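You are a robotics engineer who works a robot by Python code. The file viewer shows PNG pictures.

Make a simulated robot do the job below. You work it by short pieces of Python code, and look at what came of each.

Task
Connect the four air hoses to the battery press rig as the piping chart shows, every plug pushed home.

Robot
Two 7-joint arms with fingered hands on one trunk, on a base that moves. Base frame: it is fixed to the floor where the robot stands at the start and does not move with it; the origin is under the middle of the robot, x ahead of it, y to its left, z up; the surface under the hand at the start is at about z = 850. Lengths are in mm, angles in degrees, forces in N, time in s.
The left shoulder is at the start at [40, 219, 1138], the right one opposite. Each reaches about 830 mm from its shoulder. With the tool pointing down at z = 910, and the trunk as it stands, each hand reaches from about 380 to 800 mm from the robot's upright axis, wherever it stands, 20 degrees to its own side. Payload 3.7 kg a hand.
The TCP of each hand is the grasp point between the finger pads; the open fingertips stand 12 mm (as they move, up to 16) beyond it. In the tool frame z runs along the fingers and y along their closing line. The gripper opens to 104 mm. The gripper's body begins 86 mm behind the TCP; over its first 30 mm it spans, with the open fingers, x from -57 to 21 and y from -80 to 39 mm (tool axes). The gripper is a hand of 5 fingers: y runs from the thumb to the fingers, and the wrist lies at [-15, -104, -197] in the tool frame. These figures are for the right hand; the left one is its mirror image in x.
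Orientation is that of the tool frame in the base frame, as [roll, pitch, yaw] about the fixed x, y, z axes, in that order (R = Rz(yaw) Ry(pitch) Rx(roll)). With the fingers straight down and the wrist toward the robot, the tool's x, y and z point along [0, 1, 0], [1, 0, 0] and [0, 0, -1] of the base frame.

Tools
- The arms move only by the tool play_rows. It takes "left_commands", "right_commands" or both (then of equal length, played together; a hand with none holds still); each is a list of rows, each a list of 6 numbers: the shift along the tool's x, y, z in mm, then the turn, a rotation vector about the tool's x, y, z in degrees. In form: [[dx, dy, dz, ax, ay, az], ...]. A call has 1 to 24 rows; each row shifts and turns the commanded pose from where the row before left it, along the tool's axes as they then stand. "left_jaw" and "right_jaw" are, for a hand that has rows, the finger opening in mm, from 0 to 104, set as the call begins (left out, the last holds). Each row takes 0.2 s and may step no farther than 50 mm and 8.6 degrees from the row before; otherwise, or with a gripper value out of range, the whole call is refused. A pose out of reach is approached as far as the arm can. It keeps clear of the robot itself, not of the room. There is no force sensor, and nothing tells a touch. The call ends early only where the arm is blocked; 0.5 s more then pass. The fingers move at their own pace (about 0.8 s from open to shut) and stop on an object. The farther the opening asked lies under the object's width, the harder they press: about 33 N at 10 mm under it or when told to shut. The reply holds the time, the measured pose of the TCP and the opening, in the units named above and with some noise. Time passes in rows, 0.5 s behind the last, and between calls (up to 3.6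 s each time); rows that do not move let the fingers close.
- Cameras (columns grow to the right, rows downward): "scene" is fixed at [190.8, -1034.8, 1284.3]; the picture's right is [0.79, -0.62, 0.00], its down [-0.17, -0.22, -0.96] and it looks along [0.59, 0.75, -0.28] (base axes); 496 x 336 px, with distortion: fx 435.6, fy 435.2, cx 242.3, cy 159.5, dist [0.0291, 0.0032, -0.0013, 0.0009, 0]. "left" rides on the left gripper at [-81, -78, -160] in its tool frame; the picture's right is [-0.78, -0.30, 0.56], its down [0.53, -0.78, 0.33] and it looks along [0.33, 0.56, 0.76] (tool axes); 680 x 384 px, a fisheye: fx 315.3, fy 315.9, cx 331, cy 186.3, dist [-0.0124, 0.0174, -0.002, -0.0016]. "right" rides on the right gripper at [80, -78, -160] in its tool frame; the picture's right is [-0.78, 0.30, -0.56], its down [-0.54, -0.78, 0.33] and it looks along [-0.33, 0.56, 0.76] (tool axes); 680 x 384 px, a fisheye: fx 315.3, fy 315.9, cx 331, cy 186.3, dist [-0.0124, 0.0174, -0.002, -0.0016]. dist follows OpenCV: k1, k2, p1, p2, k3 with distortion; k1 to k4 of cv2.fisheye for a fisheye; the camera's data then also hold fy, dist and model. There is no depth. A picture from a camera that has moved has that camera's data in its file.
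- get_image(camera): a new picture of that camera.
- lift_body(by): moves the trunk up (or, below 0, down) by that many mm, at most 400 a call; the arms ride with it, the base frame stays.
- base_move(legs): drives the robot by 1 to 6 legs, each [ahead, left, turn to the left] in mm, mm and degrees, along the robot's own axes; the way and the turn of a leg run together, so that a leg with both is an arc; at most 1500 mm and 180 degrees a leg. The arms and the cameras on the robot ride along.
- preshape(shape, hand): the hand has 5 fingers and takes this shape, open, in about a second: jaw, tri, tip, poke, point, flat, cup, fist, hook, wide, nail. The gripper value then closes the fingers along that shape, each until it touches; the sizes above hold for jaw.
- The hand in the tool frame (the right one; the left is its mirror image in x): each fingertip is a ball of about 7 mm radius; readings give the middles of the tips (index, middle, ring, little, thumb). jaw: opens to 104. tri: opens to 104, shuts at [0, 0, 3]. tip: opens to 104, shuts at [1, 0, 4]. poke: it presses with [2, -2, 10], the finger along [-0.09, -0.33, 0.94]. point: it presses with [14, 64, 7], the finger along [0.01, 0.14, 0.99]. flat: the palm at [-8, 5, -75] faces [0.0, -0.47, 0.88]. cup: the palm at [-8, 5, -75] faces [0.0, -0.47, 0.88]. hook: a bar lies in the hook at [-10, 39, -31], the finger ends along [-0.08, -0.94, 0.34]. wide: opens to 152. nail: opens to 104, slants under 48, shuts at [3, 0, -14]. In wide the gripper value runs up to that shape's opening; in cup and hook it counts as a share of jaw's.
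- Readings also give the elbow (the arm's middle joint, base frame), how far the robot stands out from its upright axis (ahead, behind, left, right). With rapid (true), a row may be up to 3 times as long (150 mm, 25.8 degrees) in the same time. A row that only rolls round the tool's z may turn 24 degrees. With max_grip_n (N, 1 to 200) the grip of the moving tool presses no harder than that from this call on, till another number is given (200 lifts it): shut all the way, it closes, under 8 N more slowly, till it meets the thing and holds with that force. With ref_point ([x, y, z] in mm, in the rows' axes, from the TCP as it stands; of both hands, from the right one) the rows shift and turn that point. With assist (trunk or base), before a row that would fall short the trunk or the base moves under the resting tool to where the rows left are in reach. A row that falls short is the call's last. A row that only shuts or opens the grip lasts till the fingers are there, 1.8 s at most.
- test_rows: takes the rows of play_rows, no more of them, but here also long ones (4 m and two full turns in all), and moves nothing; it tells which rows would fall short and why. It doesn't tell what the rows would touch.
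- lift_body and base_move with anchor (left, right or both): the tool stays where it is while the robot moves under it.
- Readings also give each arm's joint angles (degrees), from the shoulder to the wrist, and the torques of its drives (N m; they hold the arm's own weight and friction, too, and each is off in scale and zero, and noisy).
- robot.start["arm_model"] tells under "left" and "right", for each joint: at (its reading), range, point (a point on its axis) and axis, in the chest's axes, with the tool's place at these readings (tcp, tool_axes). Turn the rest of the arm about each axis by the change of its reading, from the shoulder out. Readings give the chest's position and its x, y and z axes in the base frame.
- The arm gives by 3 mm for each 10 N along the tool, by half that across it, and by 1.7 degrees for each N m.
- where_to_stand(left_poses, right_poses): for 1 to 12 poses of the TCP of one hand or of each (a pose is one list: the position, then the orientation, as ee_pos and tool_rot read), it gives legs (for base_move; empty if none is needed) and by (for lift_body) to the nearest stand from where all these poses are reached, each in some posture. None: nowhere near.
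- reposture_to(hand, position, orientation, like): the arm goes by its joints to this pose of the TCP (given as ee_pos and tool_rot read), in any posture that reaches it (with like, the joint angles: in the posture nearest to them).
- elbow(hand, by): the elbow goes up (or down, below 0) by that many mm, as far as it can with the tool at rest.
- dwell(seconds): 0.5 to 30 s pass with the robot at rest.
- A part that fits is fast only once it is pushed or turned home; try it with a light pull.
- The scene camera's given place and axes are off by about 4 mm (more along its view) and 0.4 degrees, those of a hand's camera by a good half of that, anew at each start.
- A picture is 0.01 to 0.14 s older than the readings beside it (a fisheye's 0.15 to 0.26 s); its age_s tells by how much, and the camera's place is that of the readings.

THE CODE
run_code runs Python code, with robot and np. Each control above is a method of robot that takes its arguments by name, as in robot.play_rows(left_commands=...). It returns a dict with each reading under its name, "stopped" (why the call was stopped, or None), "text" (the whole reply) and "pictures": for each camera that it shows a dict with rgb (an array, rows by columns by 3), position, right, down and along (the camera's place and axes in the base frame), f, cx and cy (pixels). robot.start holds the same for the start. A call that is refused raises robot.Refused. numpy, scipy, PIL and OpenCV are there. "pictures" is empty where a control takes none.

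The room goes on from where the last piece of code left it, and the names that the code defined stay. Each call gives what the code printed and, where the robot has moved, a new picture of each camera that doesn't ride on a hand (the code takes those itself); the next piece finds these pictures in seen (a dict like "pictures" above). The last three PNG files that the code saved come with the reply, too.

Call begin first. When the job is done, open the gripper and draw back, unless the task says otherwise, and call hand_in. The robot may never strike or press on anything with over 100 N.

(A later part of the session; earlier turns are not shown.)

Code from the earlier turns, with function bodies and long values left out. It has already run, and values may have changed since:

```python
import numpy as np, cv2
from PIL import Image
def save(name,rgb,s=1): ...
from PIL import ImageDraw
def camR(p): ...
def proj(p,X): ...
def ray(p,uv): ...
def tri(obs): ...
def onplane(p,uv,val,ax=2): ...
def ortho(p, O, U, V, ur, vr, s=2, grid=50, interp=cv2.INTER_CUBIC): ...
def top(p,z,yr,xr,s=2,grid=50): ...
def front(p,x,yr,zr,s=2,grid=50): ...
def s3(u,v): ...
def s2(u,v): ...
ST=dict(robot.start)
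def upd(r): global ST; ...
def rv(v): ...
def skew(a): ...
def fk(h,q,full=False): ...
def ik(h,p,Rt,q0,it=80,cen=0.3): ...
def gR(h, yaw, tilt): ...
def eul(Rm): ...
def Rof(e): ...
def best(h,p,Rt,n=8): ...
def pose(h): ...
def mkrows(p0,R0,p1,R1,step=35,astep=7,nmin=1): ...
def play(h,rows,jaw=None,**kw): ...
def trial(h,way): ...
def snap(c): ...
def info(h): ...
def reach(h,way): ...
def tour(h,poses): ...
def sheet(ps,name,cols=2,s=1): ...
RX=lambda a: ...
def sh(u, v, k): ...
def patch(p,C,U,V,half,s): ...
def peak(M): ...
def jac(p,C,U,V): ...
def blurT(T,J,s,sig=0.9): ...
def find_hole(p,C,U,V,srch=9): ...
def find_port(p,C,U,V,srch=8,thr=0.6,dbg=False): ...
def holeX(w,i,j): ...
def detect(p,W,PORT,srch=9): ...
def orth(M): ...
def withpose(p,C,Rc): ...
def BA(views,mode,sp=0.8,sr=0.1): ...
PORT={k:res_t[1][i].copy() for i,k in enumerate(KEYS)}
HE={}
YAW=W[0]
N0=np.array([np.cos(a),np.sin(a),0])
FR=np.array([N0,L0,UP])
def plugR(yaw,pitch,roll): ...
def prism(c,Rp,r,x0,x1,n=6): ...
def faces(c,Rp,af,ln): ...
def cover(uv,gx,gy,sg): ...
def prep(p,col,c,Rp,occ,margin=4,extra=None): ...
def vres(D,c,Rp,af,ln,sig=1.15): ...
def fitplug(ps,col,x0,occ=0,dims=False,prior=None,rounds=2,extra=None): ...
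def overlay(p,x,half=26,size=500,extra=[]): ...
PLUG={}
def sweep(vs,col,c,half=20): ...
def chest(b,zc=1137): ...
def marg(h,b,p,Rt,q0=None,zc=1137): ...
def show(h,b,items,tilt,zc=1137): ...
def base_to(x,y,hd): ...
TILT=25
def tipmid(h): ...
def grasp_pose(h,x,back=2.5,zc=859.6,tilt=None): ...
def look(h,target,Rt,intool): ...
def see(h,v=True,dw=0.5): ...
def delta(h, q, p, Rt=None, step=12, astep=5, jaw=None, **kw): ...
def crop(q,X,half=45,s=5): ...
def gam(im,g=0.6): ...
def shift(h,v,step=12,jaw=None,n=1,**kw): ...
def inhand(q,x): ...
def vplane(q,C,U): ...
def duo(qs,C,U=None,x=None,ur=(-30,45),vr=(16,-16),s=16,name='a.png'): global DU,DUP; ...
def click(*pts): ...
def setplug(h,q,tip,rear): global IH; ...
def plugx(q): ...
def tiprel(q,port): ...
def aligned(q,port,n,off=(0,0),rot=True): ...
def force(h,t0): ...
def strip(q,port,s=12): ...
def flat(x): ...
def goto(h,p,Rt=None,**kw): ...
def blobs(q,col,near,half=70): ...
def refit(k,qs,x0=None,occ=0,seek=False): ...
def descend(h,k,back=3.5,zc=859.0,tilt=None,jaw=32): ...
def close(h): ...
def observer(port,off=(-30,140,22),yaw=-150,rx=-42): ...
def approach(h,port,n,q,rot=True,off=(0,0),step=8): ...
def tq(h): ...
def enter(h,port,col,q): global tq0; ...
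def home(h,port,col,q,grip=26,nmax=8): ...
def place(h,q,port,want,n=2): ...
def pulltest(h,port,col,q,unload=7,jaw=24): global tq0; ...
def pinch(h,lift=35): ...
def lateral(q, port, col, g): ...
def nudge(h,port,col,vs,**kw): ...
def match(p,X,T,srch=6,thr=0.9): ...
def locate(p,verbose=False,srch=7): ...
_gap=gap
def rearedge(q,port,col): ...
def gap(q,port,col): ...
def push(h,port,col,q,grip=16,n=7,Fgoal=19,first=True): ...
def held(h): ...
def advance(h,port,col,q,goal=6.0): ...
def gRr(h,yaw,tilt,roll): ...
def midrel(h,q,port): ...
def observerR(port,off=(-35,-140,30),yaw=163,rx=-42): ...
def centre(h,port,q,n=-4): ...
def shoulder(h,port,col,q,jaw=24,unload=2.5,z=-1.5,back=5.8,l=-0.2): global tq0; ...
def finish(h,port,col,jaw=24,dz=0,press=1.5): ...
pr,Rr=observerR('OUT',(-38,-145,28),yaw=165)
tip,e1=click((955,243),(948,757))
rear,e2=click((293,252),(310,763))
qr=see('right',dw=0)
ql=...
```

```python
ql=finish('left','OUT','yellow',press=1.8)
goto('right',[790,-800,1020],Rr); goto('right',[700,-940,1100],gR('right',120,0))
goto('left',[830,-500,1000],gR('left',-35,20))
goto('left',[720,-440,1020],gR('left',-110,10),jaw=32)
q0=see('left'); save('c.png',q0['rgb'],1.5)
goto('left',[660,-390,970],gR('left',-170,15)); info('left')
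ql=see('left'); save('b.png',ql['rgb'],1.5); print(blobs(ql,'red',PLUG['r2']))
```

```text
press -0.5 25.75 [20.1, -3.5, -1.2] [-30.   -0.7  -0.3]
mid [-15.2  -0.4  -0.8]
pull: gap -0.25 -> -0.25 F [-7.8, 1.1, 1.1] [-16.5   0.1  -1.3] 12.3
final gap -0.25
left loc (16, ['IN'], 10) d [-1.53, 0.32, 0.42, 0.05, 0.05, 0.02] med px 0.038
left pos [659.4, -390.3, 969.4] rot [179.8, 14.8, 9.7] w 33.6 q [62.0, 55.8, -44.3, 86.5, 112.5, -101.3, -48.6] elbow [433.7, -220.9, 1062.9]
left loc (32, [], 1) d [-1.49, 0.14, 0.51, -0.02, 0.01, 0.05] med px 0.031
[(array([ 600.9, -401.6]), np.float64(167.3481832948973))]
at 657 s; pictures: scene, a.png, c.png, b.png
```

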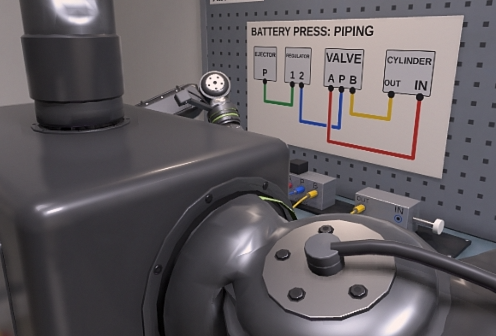

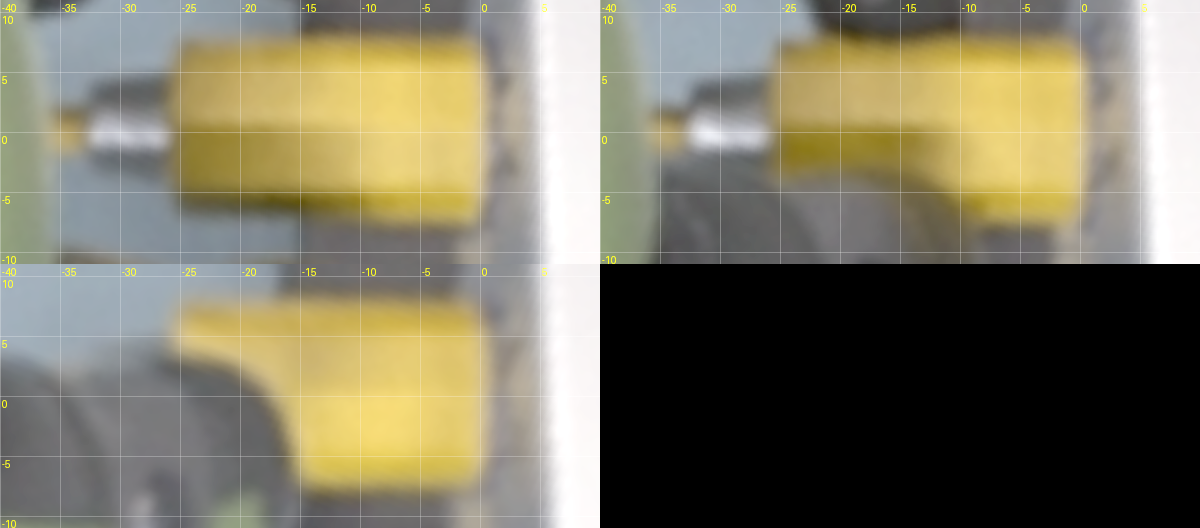

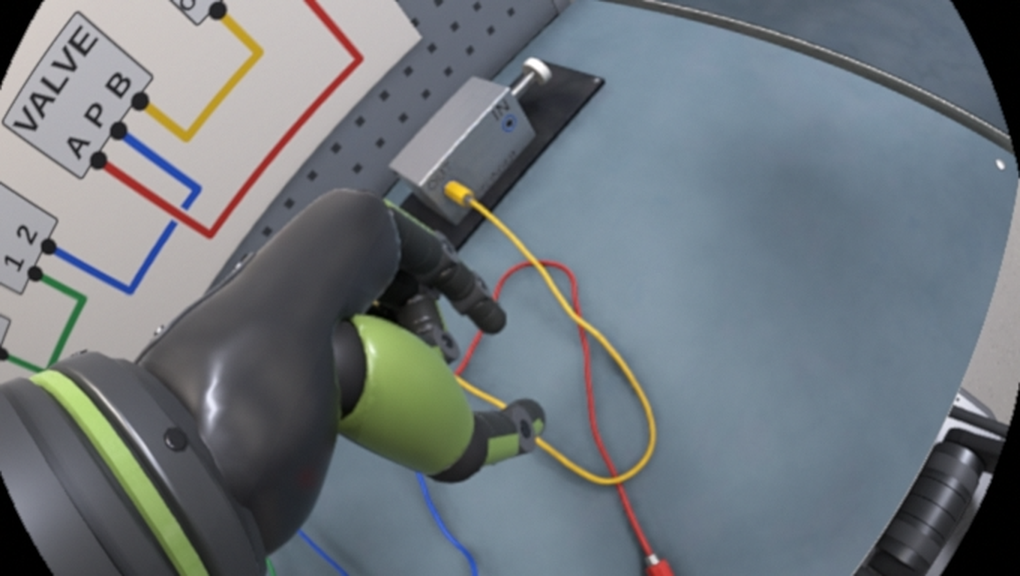

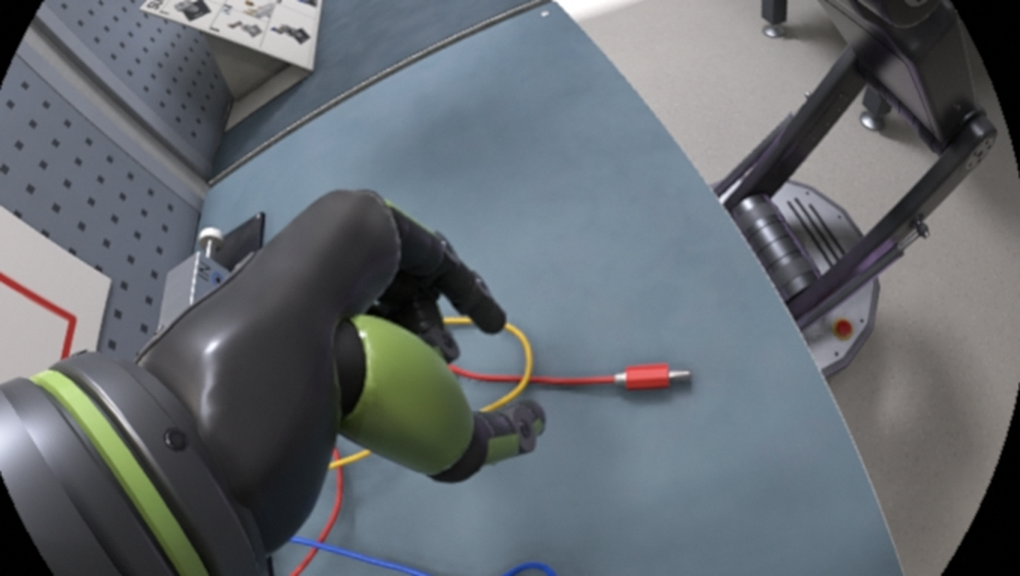

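```python
x=refit('r2',[ql],seek=True,x0=[601,-401.6,858,167,0,0])
base_to(268,-725,-1)
r=upd(robot.elbow(hand='left',by=50)); info('left')
pg,Rg=grasp_pose('left',x,2.5,859)
wayR=[([605,-500,885],gR('left',-155,TILT)),([670,-620,895],gR('left',-105,TILT)),([780,-660,915],gR('left',-50,TILT)),([860,-605,915],gR('left',-8,TILT)),(PORT['IN']-N0*65+[0,0,5],gR('left',YAW,TILT))]
print(reach('left',[(pg+[0,0,40],Rg),(pg,Rg),(pg+[0,0,20],Rg)]+wayR+[(PORT['IN']-N0*3+[0,0,4],gR('left',YAW,TILT))]))
print(marg('left',ST['robot x, y, heading'],PORT['IN']-N0*10,gR('left',YAW,TILT)))
```

```text
blob [ 600.9 -401.6  858.3  167.2    0.     0. ]
r2 [ 600.8 -401.9  858.4  167.1   -0.2   -2.7] 0.76
base [277.0, -722.9, -0.5] None [535.0, 359.0, 548.0, 588.0]
left pos [698.4, -449.3, 970.5] rot [179.9, 14.7, 3.3] w 33.6 q [80.7, 61.7, -72.5, 86.5, 123.9, -91.1, -53.7] elbow [485.4, -241.0, 1112.4]
(True, 'every row is in reach')
(np.float64(13.60632517474589), array([  80.9,    3.4,  -84.7,   45.7,   38.8, -101.4,  144.3]))
at 660 s; pictures: scene
```

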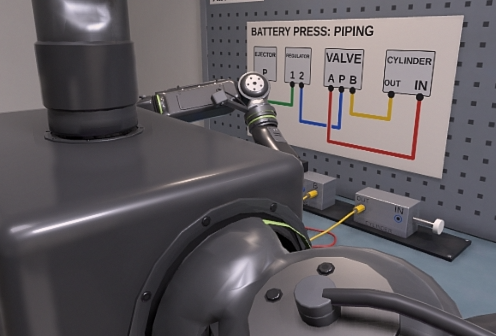

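```python
ql=descend('left','r2',back=2.5,zc=859.0)
```

```text
left loc (0, [], 0) d [0.0, 0.0, 0.0, 0.0, 0.0, 0.0] med px None
left loc (0, [], 0) d [0.0, 0.0, 0.0, 0.0, 0.0, 0.0] med px None
[ 1.8 -1.2  8.3]
left loc (0, [], 0) d [0.0, 0.0, 0.0, 0.0, 0.0, 0.0] med px None
[-1.5  1.   1. ]
left loc (0, [], 0) d [0.0, 0.0, 0.0, 0.0, 0.0, 0.0] med px None
[ 0.3 -0.4 -0.1]
left pos [605.4, -404.1, 863.8] rot [-179.9, 25.4, -12.8] w 33.6 q [66.6, 66.7, -77.7, 90.1, 122.0, -95.8, -71.6] elbow [450.4, -224.4, 1088.0]
at 666 s; pictures: scene, a.png
```

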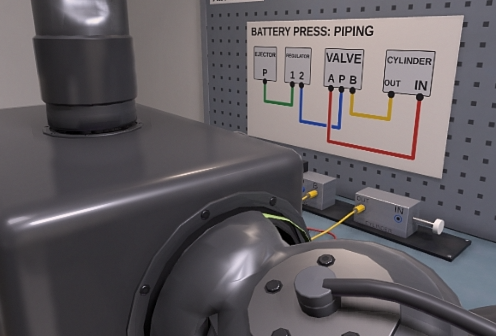

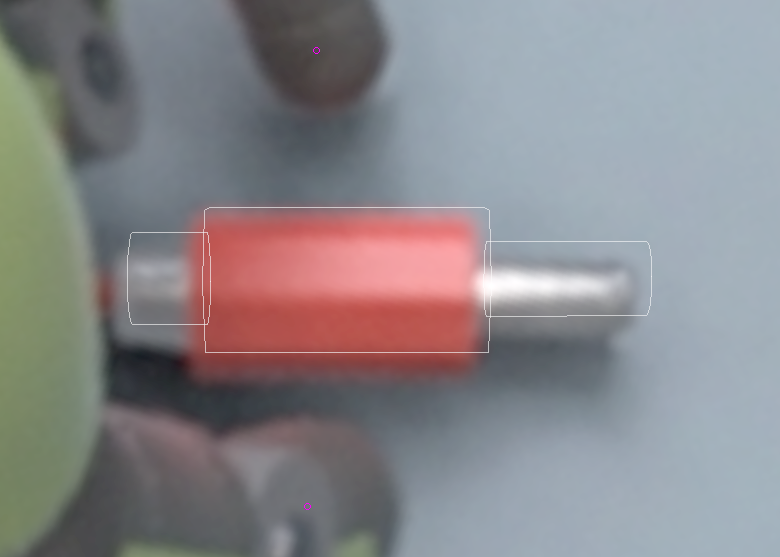

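```python
d=plugR(PLUG['r2'][3],0,0)[:,0]
shift('left',-d*1.3-ql['R'][:,1]*1.2)
play('left',[[0]*6]*3,jaw=0,max_grip_n=10); held('left'); qa=see('left',False)
shift('left',[0,0,18],step=6,max_grip_n=12); held('left'); qb=see('left',False)
sheet([gam(crop(q,q['tcp'],50,6)) for q in (qa,qb)],'a.png',2)
```

```text
w 11.1 [-0.6, 10.1, 3.7] [-0.7, -14.2, 2.0]
left loc (0, [], 0) d [0.0, 0.0, 0.0, 0.0, 0.0, 0.0] med px None
w 10.1 [-0.6, 10.1, 3.7] [0.0, -14.2, 2.7]
left loc (0, [], 0) d [0.0, 0.0, 0.0, 0.0, 0.0, 0.0] med px None
at 671 s; pictures: scene, a.png
```

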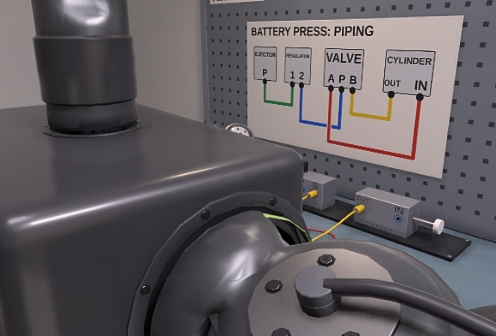

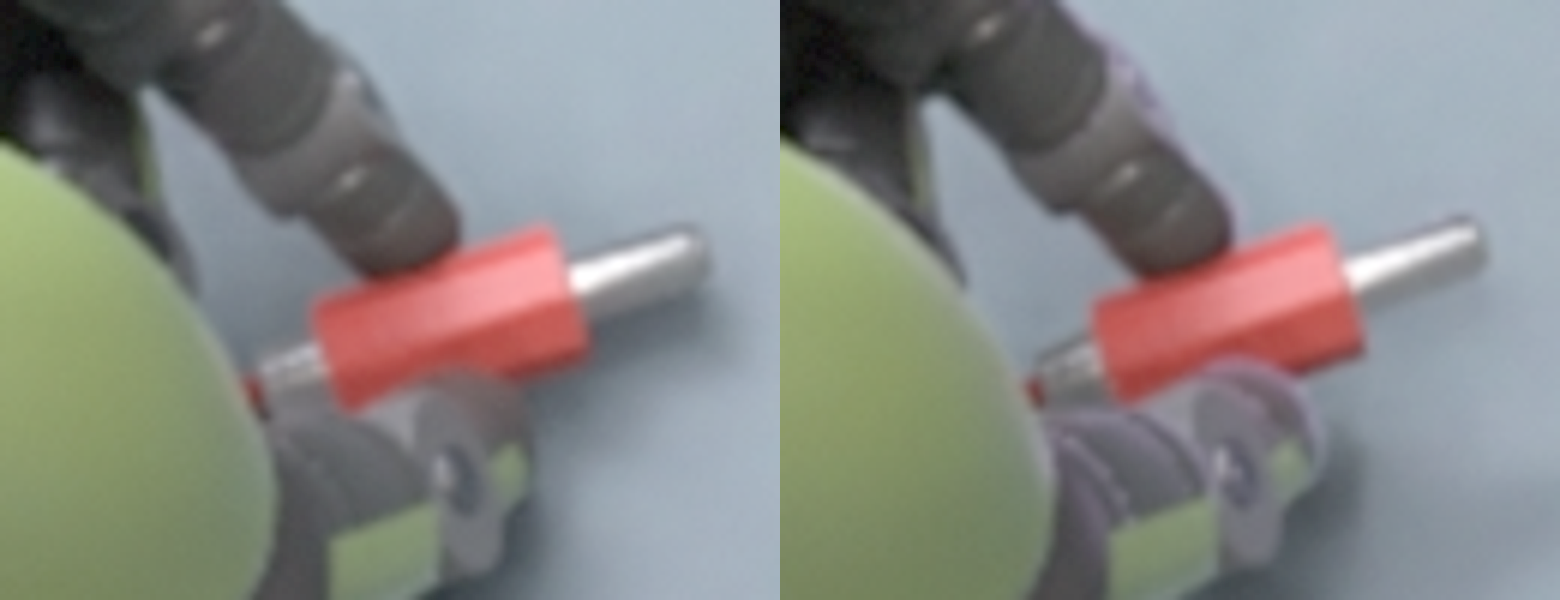

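```python
for w in wayR:
    goto('left',*w,step=15); held('left')
info('left')
pr,Rr=observerR('IN',(-40,-145,32),yaw=160); print(pr,FR@(pr+Rr@[-15,-104,-197]),FR@(pr+Rr@HE['right'][0]),reach('right',[([790,-860,1020],Rr),(pr,Rr)]))
goto('right',[790,-860,1020],Rr); goto('right',pr,Rr,step=15); info('right')
qr=see('right'); ql=see('left',dw=0); save('b.png',qr['rgb'],1.5)
duo([ql,qr],ql['tcp']+ql['R']@[0,-2,4])
```

```text
w 10.1 [-0.6, 10.1, 3.7] [0.0, -14.2, 2.7]
w 10.1 [-0.6, 10.1, 3.7] [0.0, -14.2, 2.7]
w 10.0 [-0.6, 10.1, 3.7] [0.0, -14.2, 2.7]
w 9.7 [-1.0, 10.2, 4.1] [0.5, -13.0, 2.6]
w 9.7 [-1.0, 10.2, 4.1] [1.3, -15.1, 2.0]
left pos [895.0, -581.2, 903.9] rot [-179.9, 25.1, -173.8] w 9.7 q [73.9, 11.1, -74.2, 67.2, 29.8, -114.4, 147.6] elbow [618.3, -468.1, 1059.4]
[ 888.7 -728.1  931.3] [  721.  -1017.6  1008.2] [ 654.3 -937.   999.6] (True, 'every row is in reach')
right pos [892.5, -729.2, 932.2] rot [137.8, 0.2, 159.6] w 22.7 q [64.7, 26.9, -67.4, 65.1, 138.1, -37.8, -76.7] elbow [574.1, -1077.1, 1022.8]
right loc (33, ['IN'], 5) d [-0.67, 0.52, -0.15, 0.03, -0.1, -0.08] med px 0.038
left loc (13, ['IN'], 0) d [-0.53, -0.07, 0.07, -0.0, 0.06, 0.04] med px 0.031
at 686 s; pictures: scene, b.png, a.png
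```

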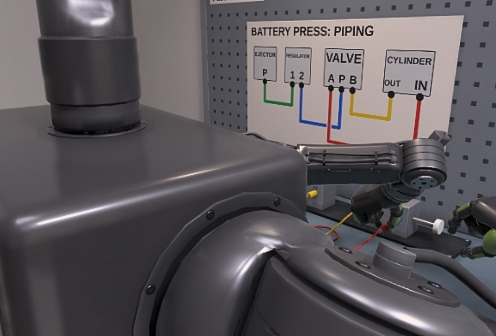

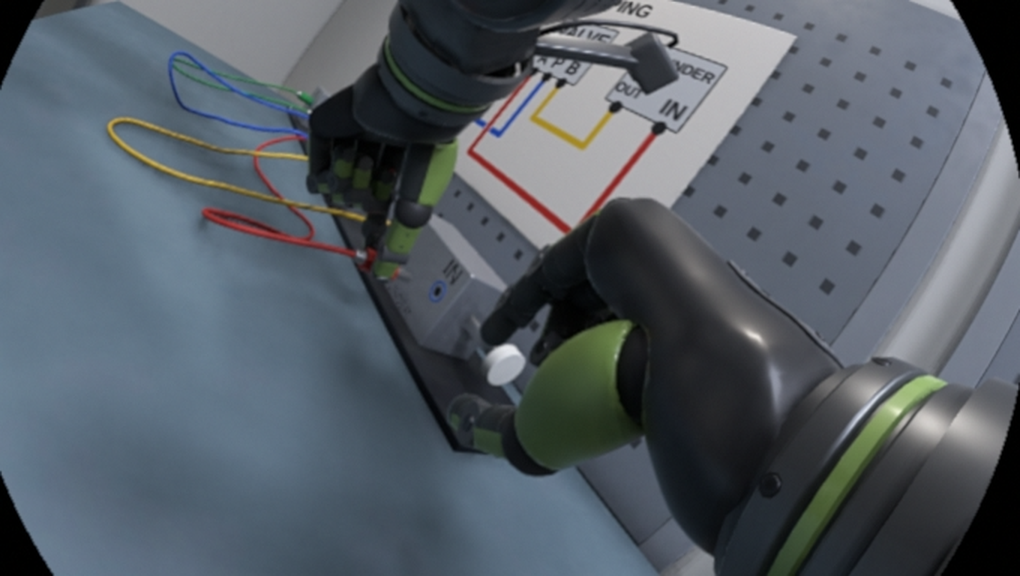

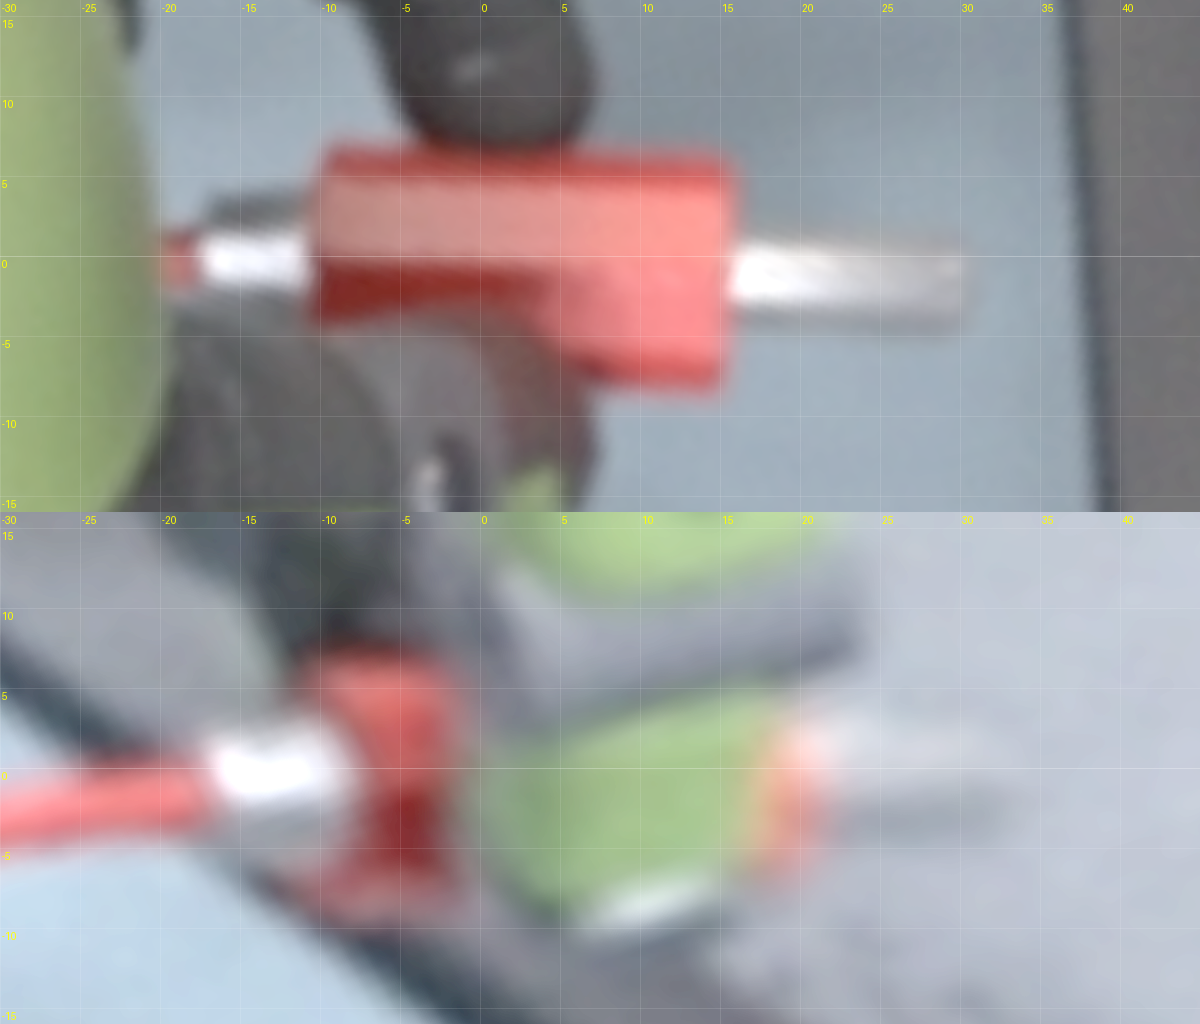

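```python
tip,e1=click((970,283),(985,782)); rear,e2=click((312,261),(325,785)); print(e1,e2)
setplug('left',ql,tip,rear)
ql=approach('left','IN',-13,ql); ql=centre('left','IN',ql,-7); info('left')
qr=see('right',dw=0)
duo([ql,qr],PORT['IN']-N0*30,x=plugx(ql))
```

```text
[[-0.1, -0.0], [0.0, 0.0]] [[0.7, 0.3], [-0.3, -0.4]]
len 40.8 yaw-rel -1.9 pitch 0.6 in hand [-27.56, -3.46, 17.2] [-0.91, -0.025, 0.413]
tip [-12.86, 0.03, 0.17]
tip [-7.64, -0.95, -0.7]
tip [-6.44, -0.21, -0.97]
tip [-7.5, -0.1, 0.1]
left pos [917.0, -576.1, 903.6] rot [180.0, 24.2, -171.9] w 10.5 q [75.8, 7.4, -73.7, 57.0, 29.4, -111.1, 144.5] elbow [622.0, -486.7, 1067.7]
right loc (31, ['IN'], 3) d [-0.01, 0.6, -0.49, 0.04, -0.09, -0.09] med px 0.042
at 691 s; pictures: scene, a.png
```

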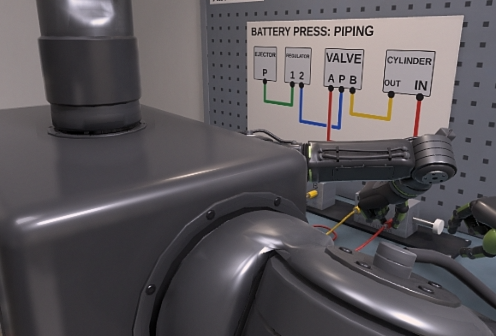

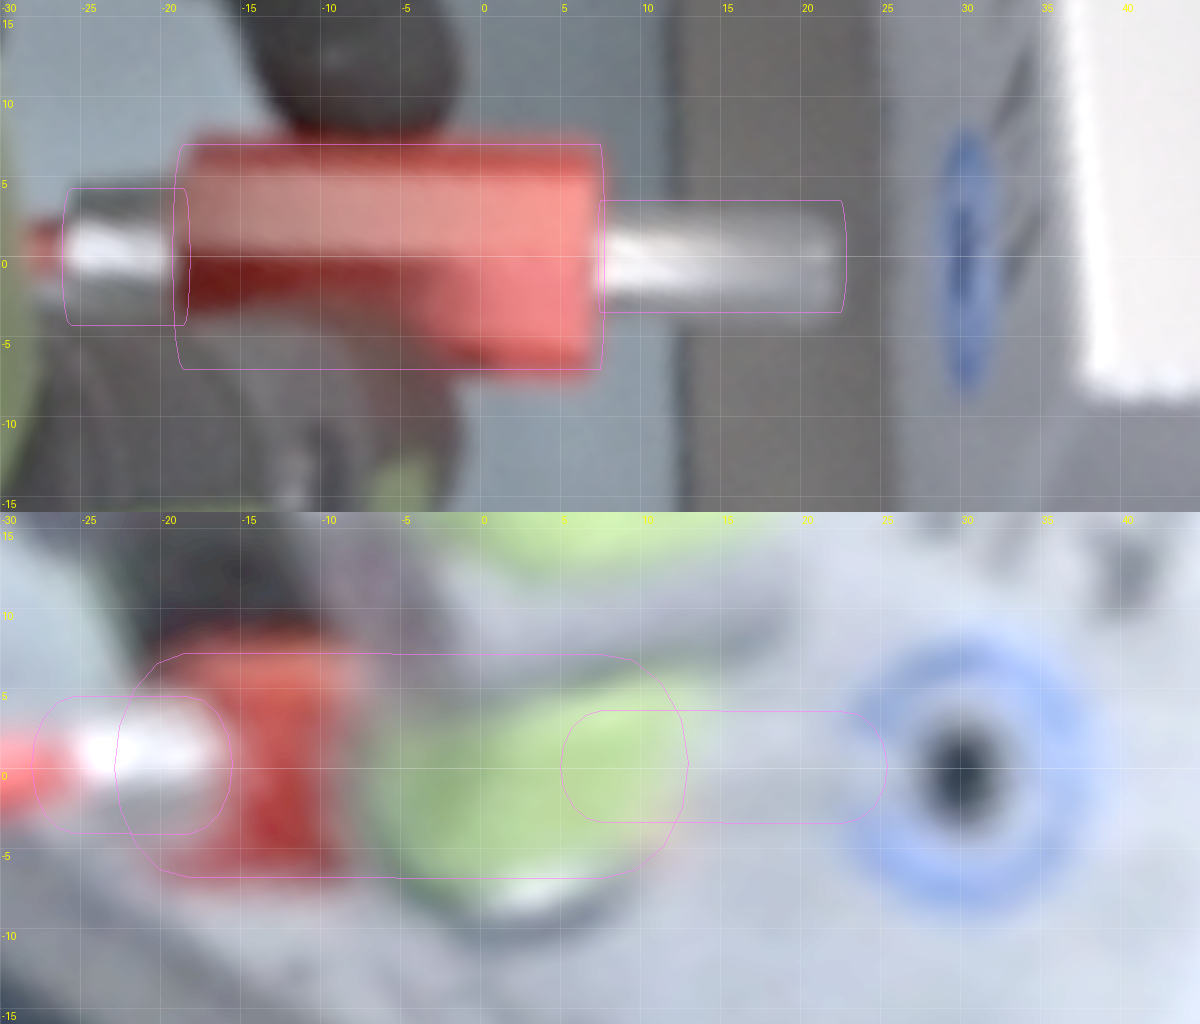

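```python
tip,e1=click((840,266),(840,769)); rear,e2=click((182,253),(185,762)); print(e1,e2)
setplug('left',ql,tip,rear); PORT['IN'][2]=899.1
ql=centre('left','IN',ql,-4)
ql=enter('left','IN','red',ql)
if gap(ql,'IN','red')<11.5: ql=advance('left','IN','red',ql)
```

```text
[[-0.3, -0.1], [0.1, 0.1]] [[0.0, 0.0], [-0.0, -0.0]]
len 40.9 yaw-rel -0.8 pitch -0.5 in hand [-27.37, -3.89, 17.18] [-0.908, -0.04, 0.418]
tip [-4.04, -0.12, -0.33]
tip [-2.06, -0.06, 0.36]
tip [3.32, 0.51, 0.36] F [-0.2, -0.5, 1.0] gap 11.75 w 10.1 [-1.2, 8.7, 4.4] [0.0, -14.8, 2.0]
tip [6.25, 0.4, 0.64] F [4.3, -1.4, 0.3] gap 9.75 w 7.5 [-1.2, 8.7, 4.4] [0.7, -14.3, 3.1]
tip [9.99, -0.08, 0.4] F [7.4, -1.8, -1.6] gap 6.25 w 7.3 [-1.4, 7.9, 3.9] [-0.4, -12.0, 2.4]
tip [10.32, -0.58, 1.28] F [9.0, -1.5, -1.8] gap 6.25 w 7.3 [-1.4, 7.9, 3.9] [-0.4, -12.0, 2.4]
tip [11.97, -0.61, 1.36] F [11.9, -2.4, -3.1] gap 6.0 w 7.3 [-1.4, 7.9, 3.9] [0.9, -12.1, 2.3]
at 698 s; pictures: scene, a.png, b.png
```

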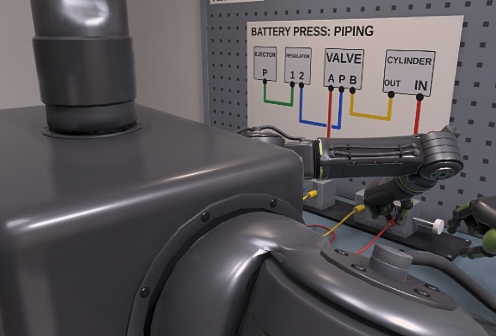

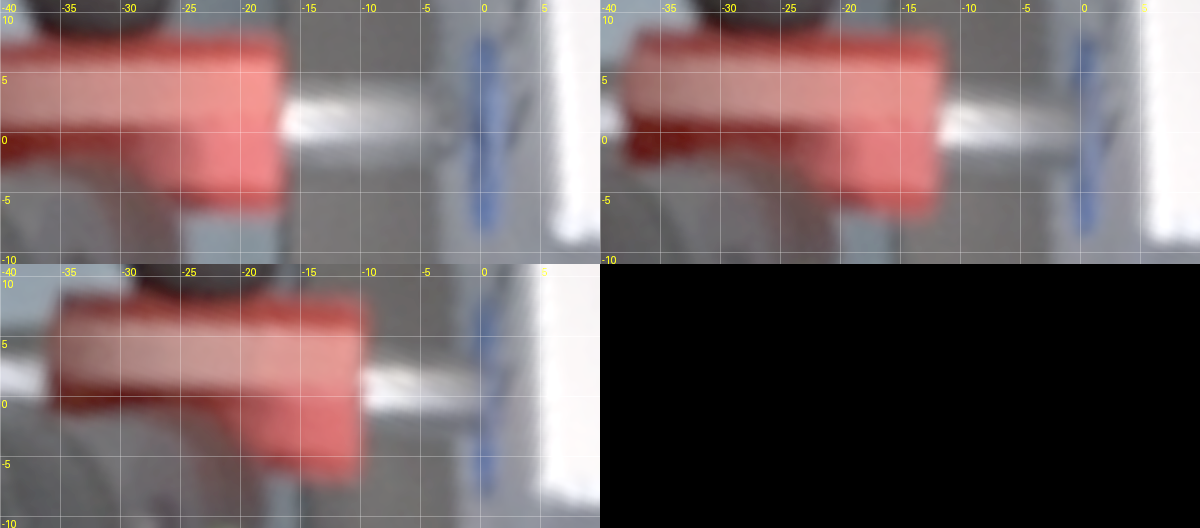

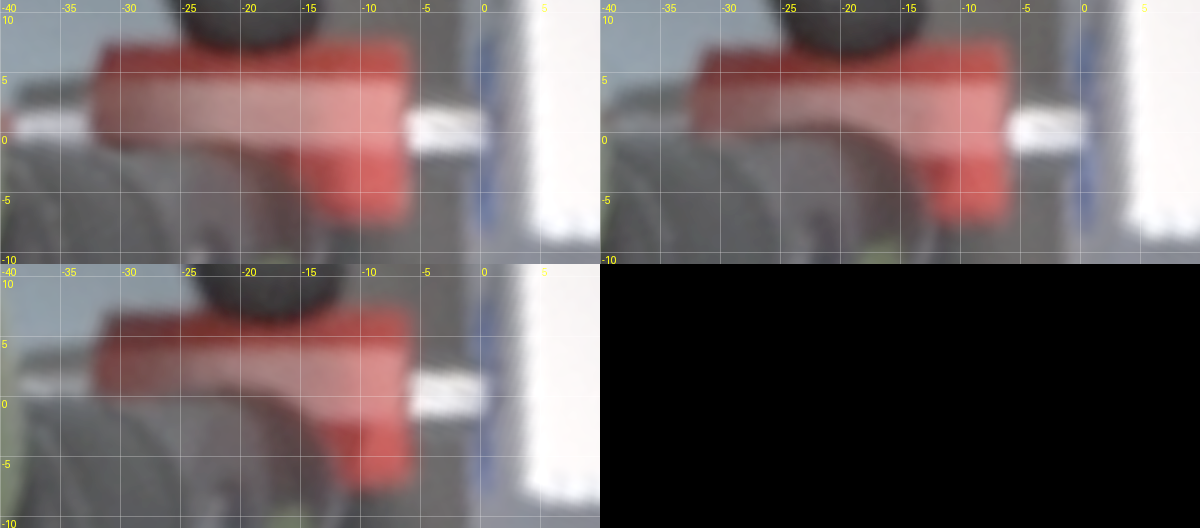

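```python
ql=shoulder('left','IN','red',ql,jaw=24,unload=3,z=-1.6,back=5.6,l=0.2)
if gap(ql,'IN','red')<8: ql=push('left','IN','red',ql,n=9)
```

```text
free gap 6.0
mid [-37.5   0.3  -1.5]
w 0.6 [-0.4, 7.7, 4.7] [-0.4, -11.2, 2.4] [-38.   -0.3  -1.5] gap 5.25
cmd [ 5.  -1.3 -0.2] mid [-36.4  -1.3  -1.5] F [10.2, -1.9, -1.0] gap 5.25 lat [-0.2 -0.9] w 0.0 [-0.4, 7.7, 4.7] [1.4, -9.3, 3.3]
cmd [ 7.6 -2.2 -0. ] mid [-35.1  -1.8  -0.3] F [14.0, -3.8, 0.0] gap 4.25 lat [-0.2 -0.6] w 0.0 [-0.4, 7.7, 4.7] [0.9, -8.1, 3.0]
cmd [ 9.1 -2.1 -0.2] mid [-34.5  -1.6  -0.4] F [17.7, -3.9, -0.9] gap 3.75 lat [-0.2 -0.6] w 0.0 [-0.8, 9.7, 4.6] [1.3, -7.0, 1.6]
cmd [ 9.5 -1.9 -0.1] mid [-34.1  -1.9  -0.3] F [17.8, -3.4, -0.6] gap 3.5 lat [-0.1 -0.6] w 0.0 [-0.8, 9.7, 4.6] [1.3, -8.3, 2.4]
cmd [ 9.9 -2.  -0.2] mid [-33.7  -1.4  -0.3] F [17.9, -3.6, -1.1] gap 3.25 lat [-0.1 -0.4] w 0.0 [-0.8, 9.7, 4.6] [1.3, -8.3, 2.4]
cmd [10.2 -2.  -0.1] mid [-33.6  -1.3  -0.3] F [18.0, -3.6, -0.9] gap 3.25 lat [ 0.  -0.1] w 0.0 [-0.8, 9.7, 4.6] [1.3, -8.3, 2.4]
cmd [10.5 -2.   0. ] mid [-33.6  -1.3  -0.3] F [19.0, -4.0, -1.1] gap 3.25 lat [ 0.  -0.1] w 0.0 [-0.8, 9.7, 4.6] [1.3, -8.3, 2.4]
cmd [10.5 -1.8  0.1] mid [-31.7  -1.5  -0.2] F [14.1, -3.1, -1.8] gap 1.0 lat [-0.1 -0.4] w 0.0 [-0.8, 9.1, 5.4] [0.7, -7.5, 2.3]
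cmd [12.  -2.1  0.5] mid [-30.   -1.5  -0.1] F [15.4, -3.4, -1.1] gap -0.25 lat [-0.1 -0.2] w 0.0 [-0.4, 8.6, 5.0] [0.7, -7.5, 2.3]
at 711 s; pictures: scene, b.png, a.png
```

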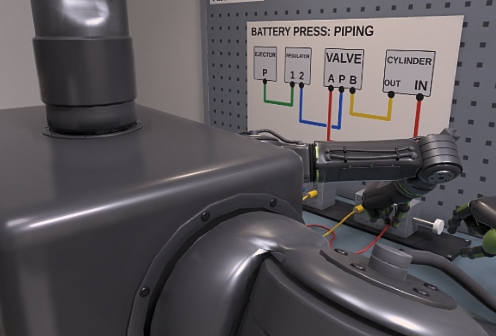

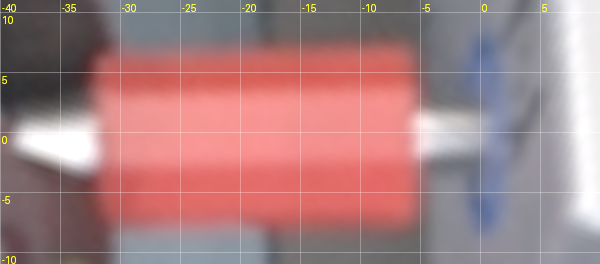

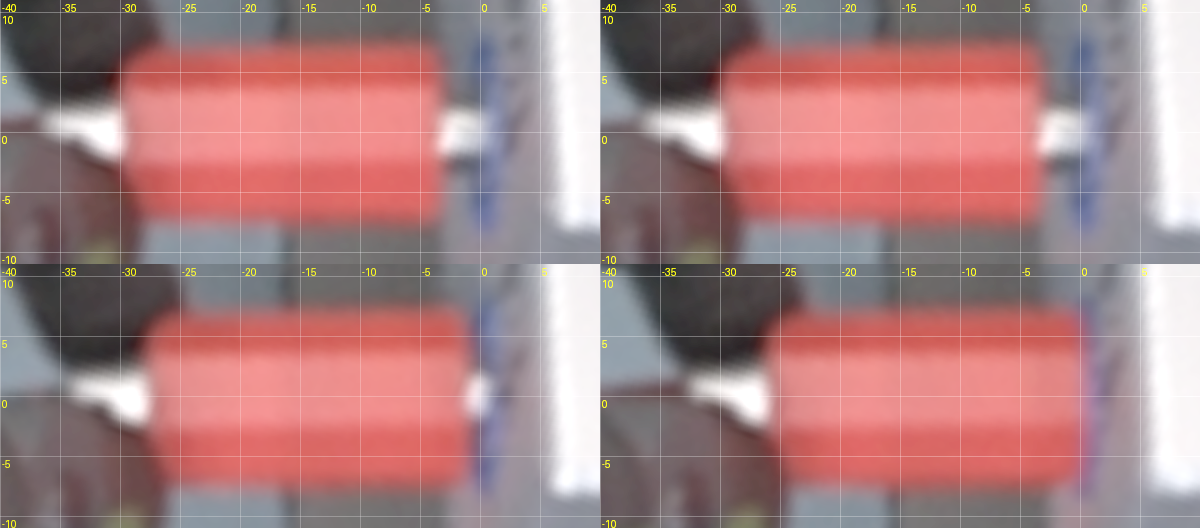

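```python
ql=finish('left','IN','red',press=2.3)
goto('right',[790,-860,1030],Rr); goto('right',[680,-960,1110],gR('right',115,0))
COL={'eP':'green','1':'green','2':'blue','A':'red','P':'blue','B':'yellow','OUT':'yellow','IN':'red'}
def tag(a,t):
    im=Image.fromarray(a); ImageDraw.Draw(im).text((250,240),t,fill=(255,255,255)); return np.array(im)
goto('left',[850,-560,990],gR('left',-25,20))
goto('left',[880,-480,990],gR('left',-40,10)); info('left')
q1=see('left'); save('b.png',q1['rgb'],1.5)
goto('left',[865,-320,1000],gR('left',-40,10))
q2=see('left')
ims=[]
for q,ks in ((q1,('OUT','IN')),(q2,('A','P','B'))):
    for k in ks: print(k,_gap(q,k,COL[k]),rearedge(q,k,COL[k])); ims.append(tag(strip(q,k),k))
sheet(ims,'c.png',2)
```

```text
press -0.25 25.75 [19.7, -3.2, -1.7] [-29.5  -1.4   0.4]
mid [-14.9  -0.2  -0.5]
pull: gap -0.0 -> -0.0 F [-3.5, 1.3, -0.6] [-16.1  -0.   -0.4] 12.4
final gap -0.25
left pos [879.8, -479.3, 991.4] rot [-179.7, 9.8, 139.7] w 25.7 q [86.9, 40.4, -77.7, 89.9, 49.5, -95.9, 97.2] elbow [572.9, -319.6, 1133.9]
left loc (28, [], 3) d [-1.12, -0.22, 0.36, 0.03, 0.05, 0.06] med px 0.03
left loc (28, [], 1) d [0.07, -0.29, 0.86, 0.07, -0.02, 0.1] med px 0.022
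OUT -1.75 24.25
IN -1.75 24.5
A -1.5 24.75
P -2.5 24.75
B -1.5 24.5
at 734 s; pictures: scene, a.png, b.png, c.png
```

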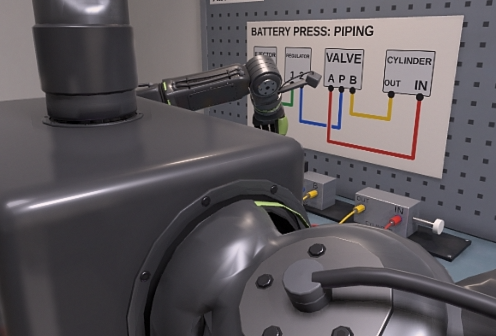

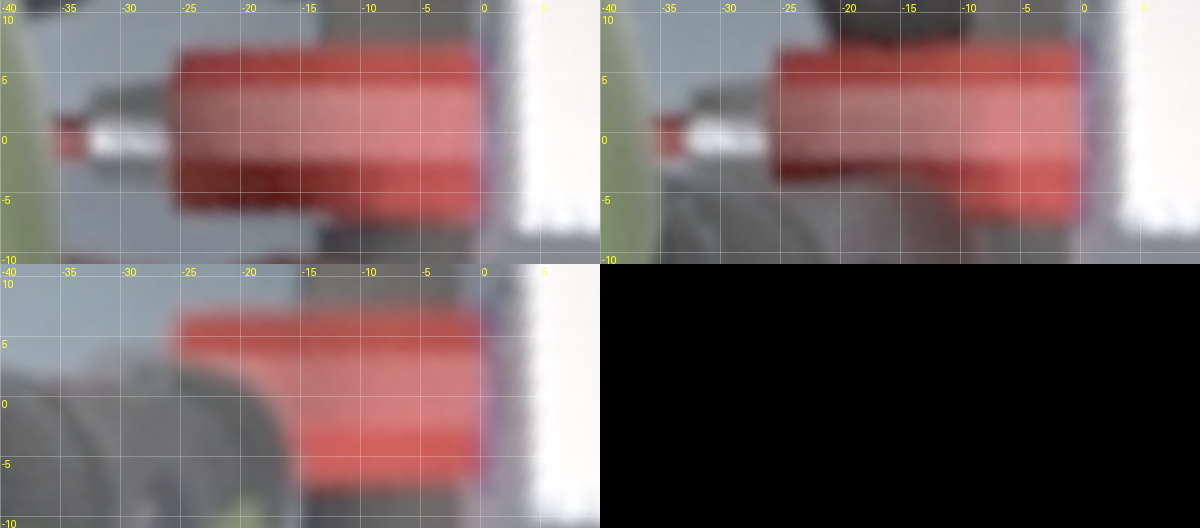

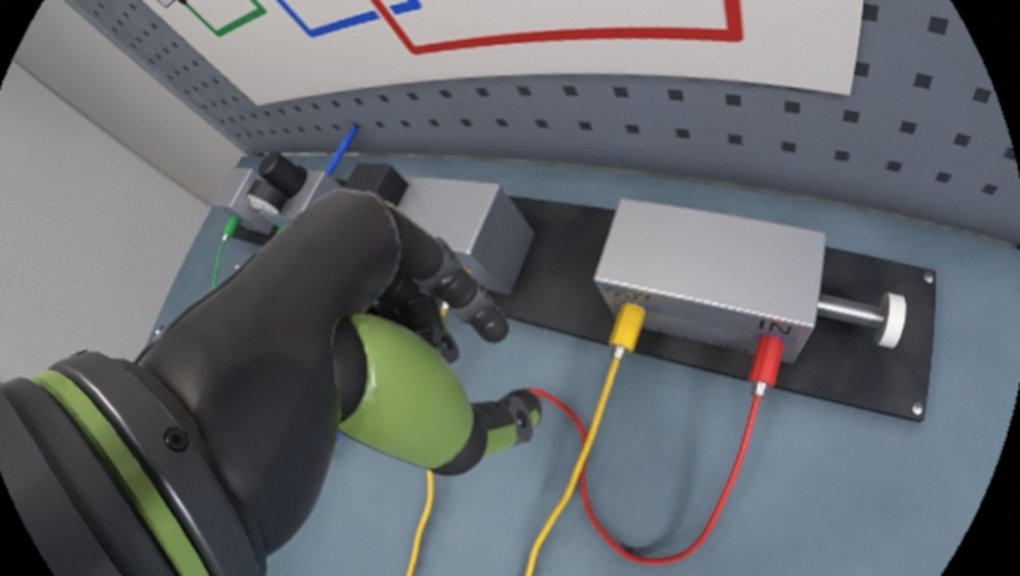

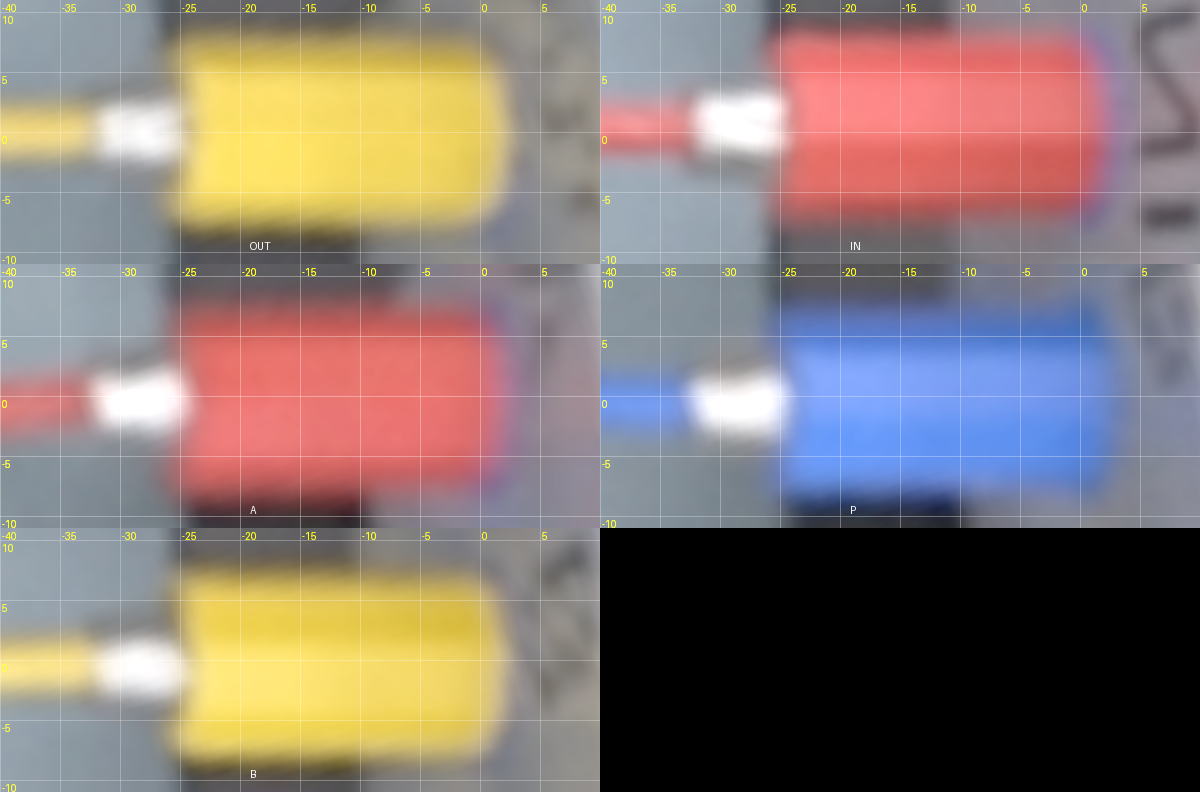

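```python
goto('left',[720,-420,1100],gR('left',-95,0))
base_to(225,-350,4)
goto('left',[845,-120,1010],gR('left',-40,10)); q1=see('left')
goto('left',[835,50,1000],gR('left',-40,10)); q2=see('left')
ims=[]
for q,ks in ((q1,('1','2')),(q2,('eP',))):
    for k in ks: print(k,_gap(q,k,COL[k]),rearedge(q,k,COL[k])); ims.append(tag(strip(q,k),k))
sheet(ims,'c.png',2)
goto('left',[640,-60,1120],gR('left',-100,0))
qo=see('left'); save('b.png',qo['rgb'],2)
base_to(60,-150,2)
for h in ('left','right'): play(h,[[0]*6]*3,jaw=90,max_grip_n=200)
info('left'); info('right')
upd(robot.dwell(seconds=2))
p=robot.get_image(camera='scene')['pictures']['scene']; save('a.png',p['rgb'],3)
```

```text
base [216.4, -360.6, 3.9] None [491.0, 359.0, 586.0, 574.0]
left loc (38, [], 1) d [0.49, -0.01, -0.04, 0.07, 0.09, -0.01] med px 0.047
left loc (23, [], 0) d [0.46, -0.05, 0.98, 0.02, 0.07, 0.05] med px 0.033
1 -1.5 25.0
2 -2.5 25.0
eP -1.25 24.75
left loc (49, [], 1) d [-1.21, -0.37, 0.11, -0.01, 0.01, -0.03] med px 0.05
base [65.3, -153.0, 1.6] None [486.0, 358.0, 576.0, 574.0]
left pos [497.6, 131.3, 1119.5] rot [-179.9, 0.0, 78.0] w 89.8 q [94.8, 66.2, -58.7, 115.5, 85.6, -91.2, 34.7] elbow [233.8, 354.2, 1161.0]
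right pos [483.1, -368.5, 1110.3] rot [-179.6, 0.1, 117.5] w 94.1 q [115.8, 68.5, -84.2, 121.0, 95.8, -78.2, 30.1] elbow [241.1, -654.8, 1205.6]
at 757 s; pictures: scene, c.png, b.png, a.png
```

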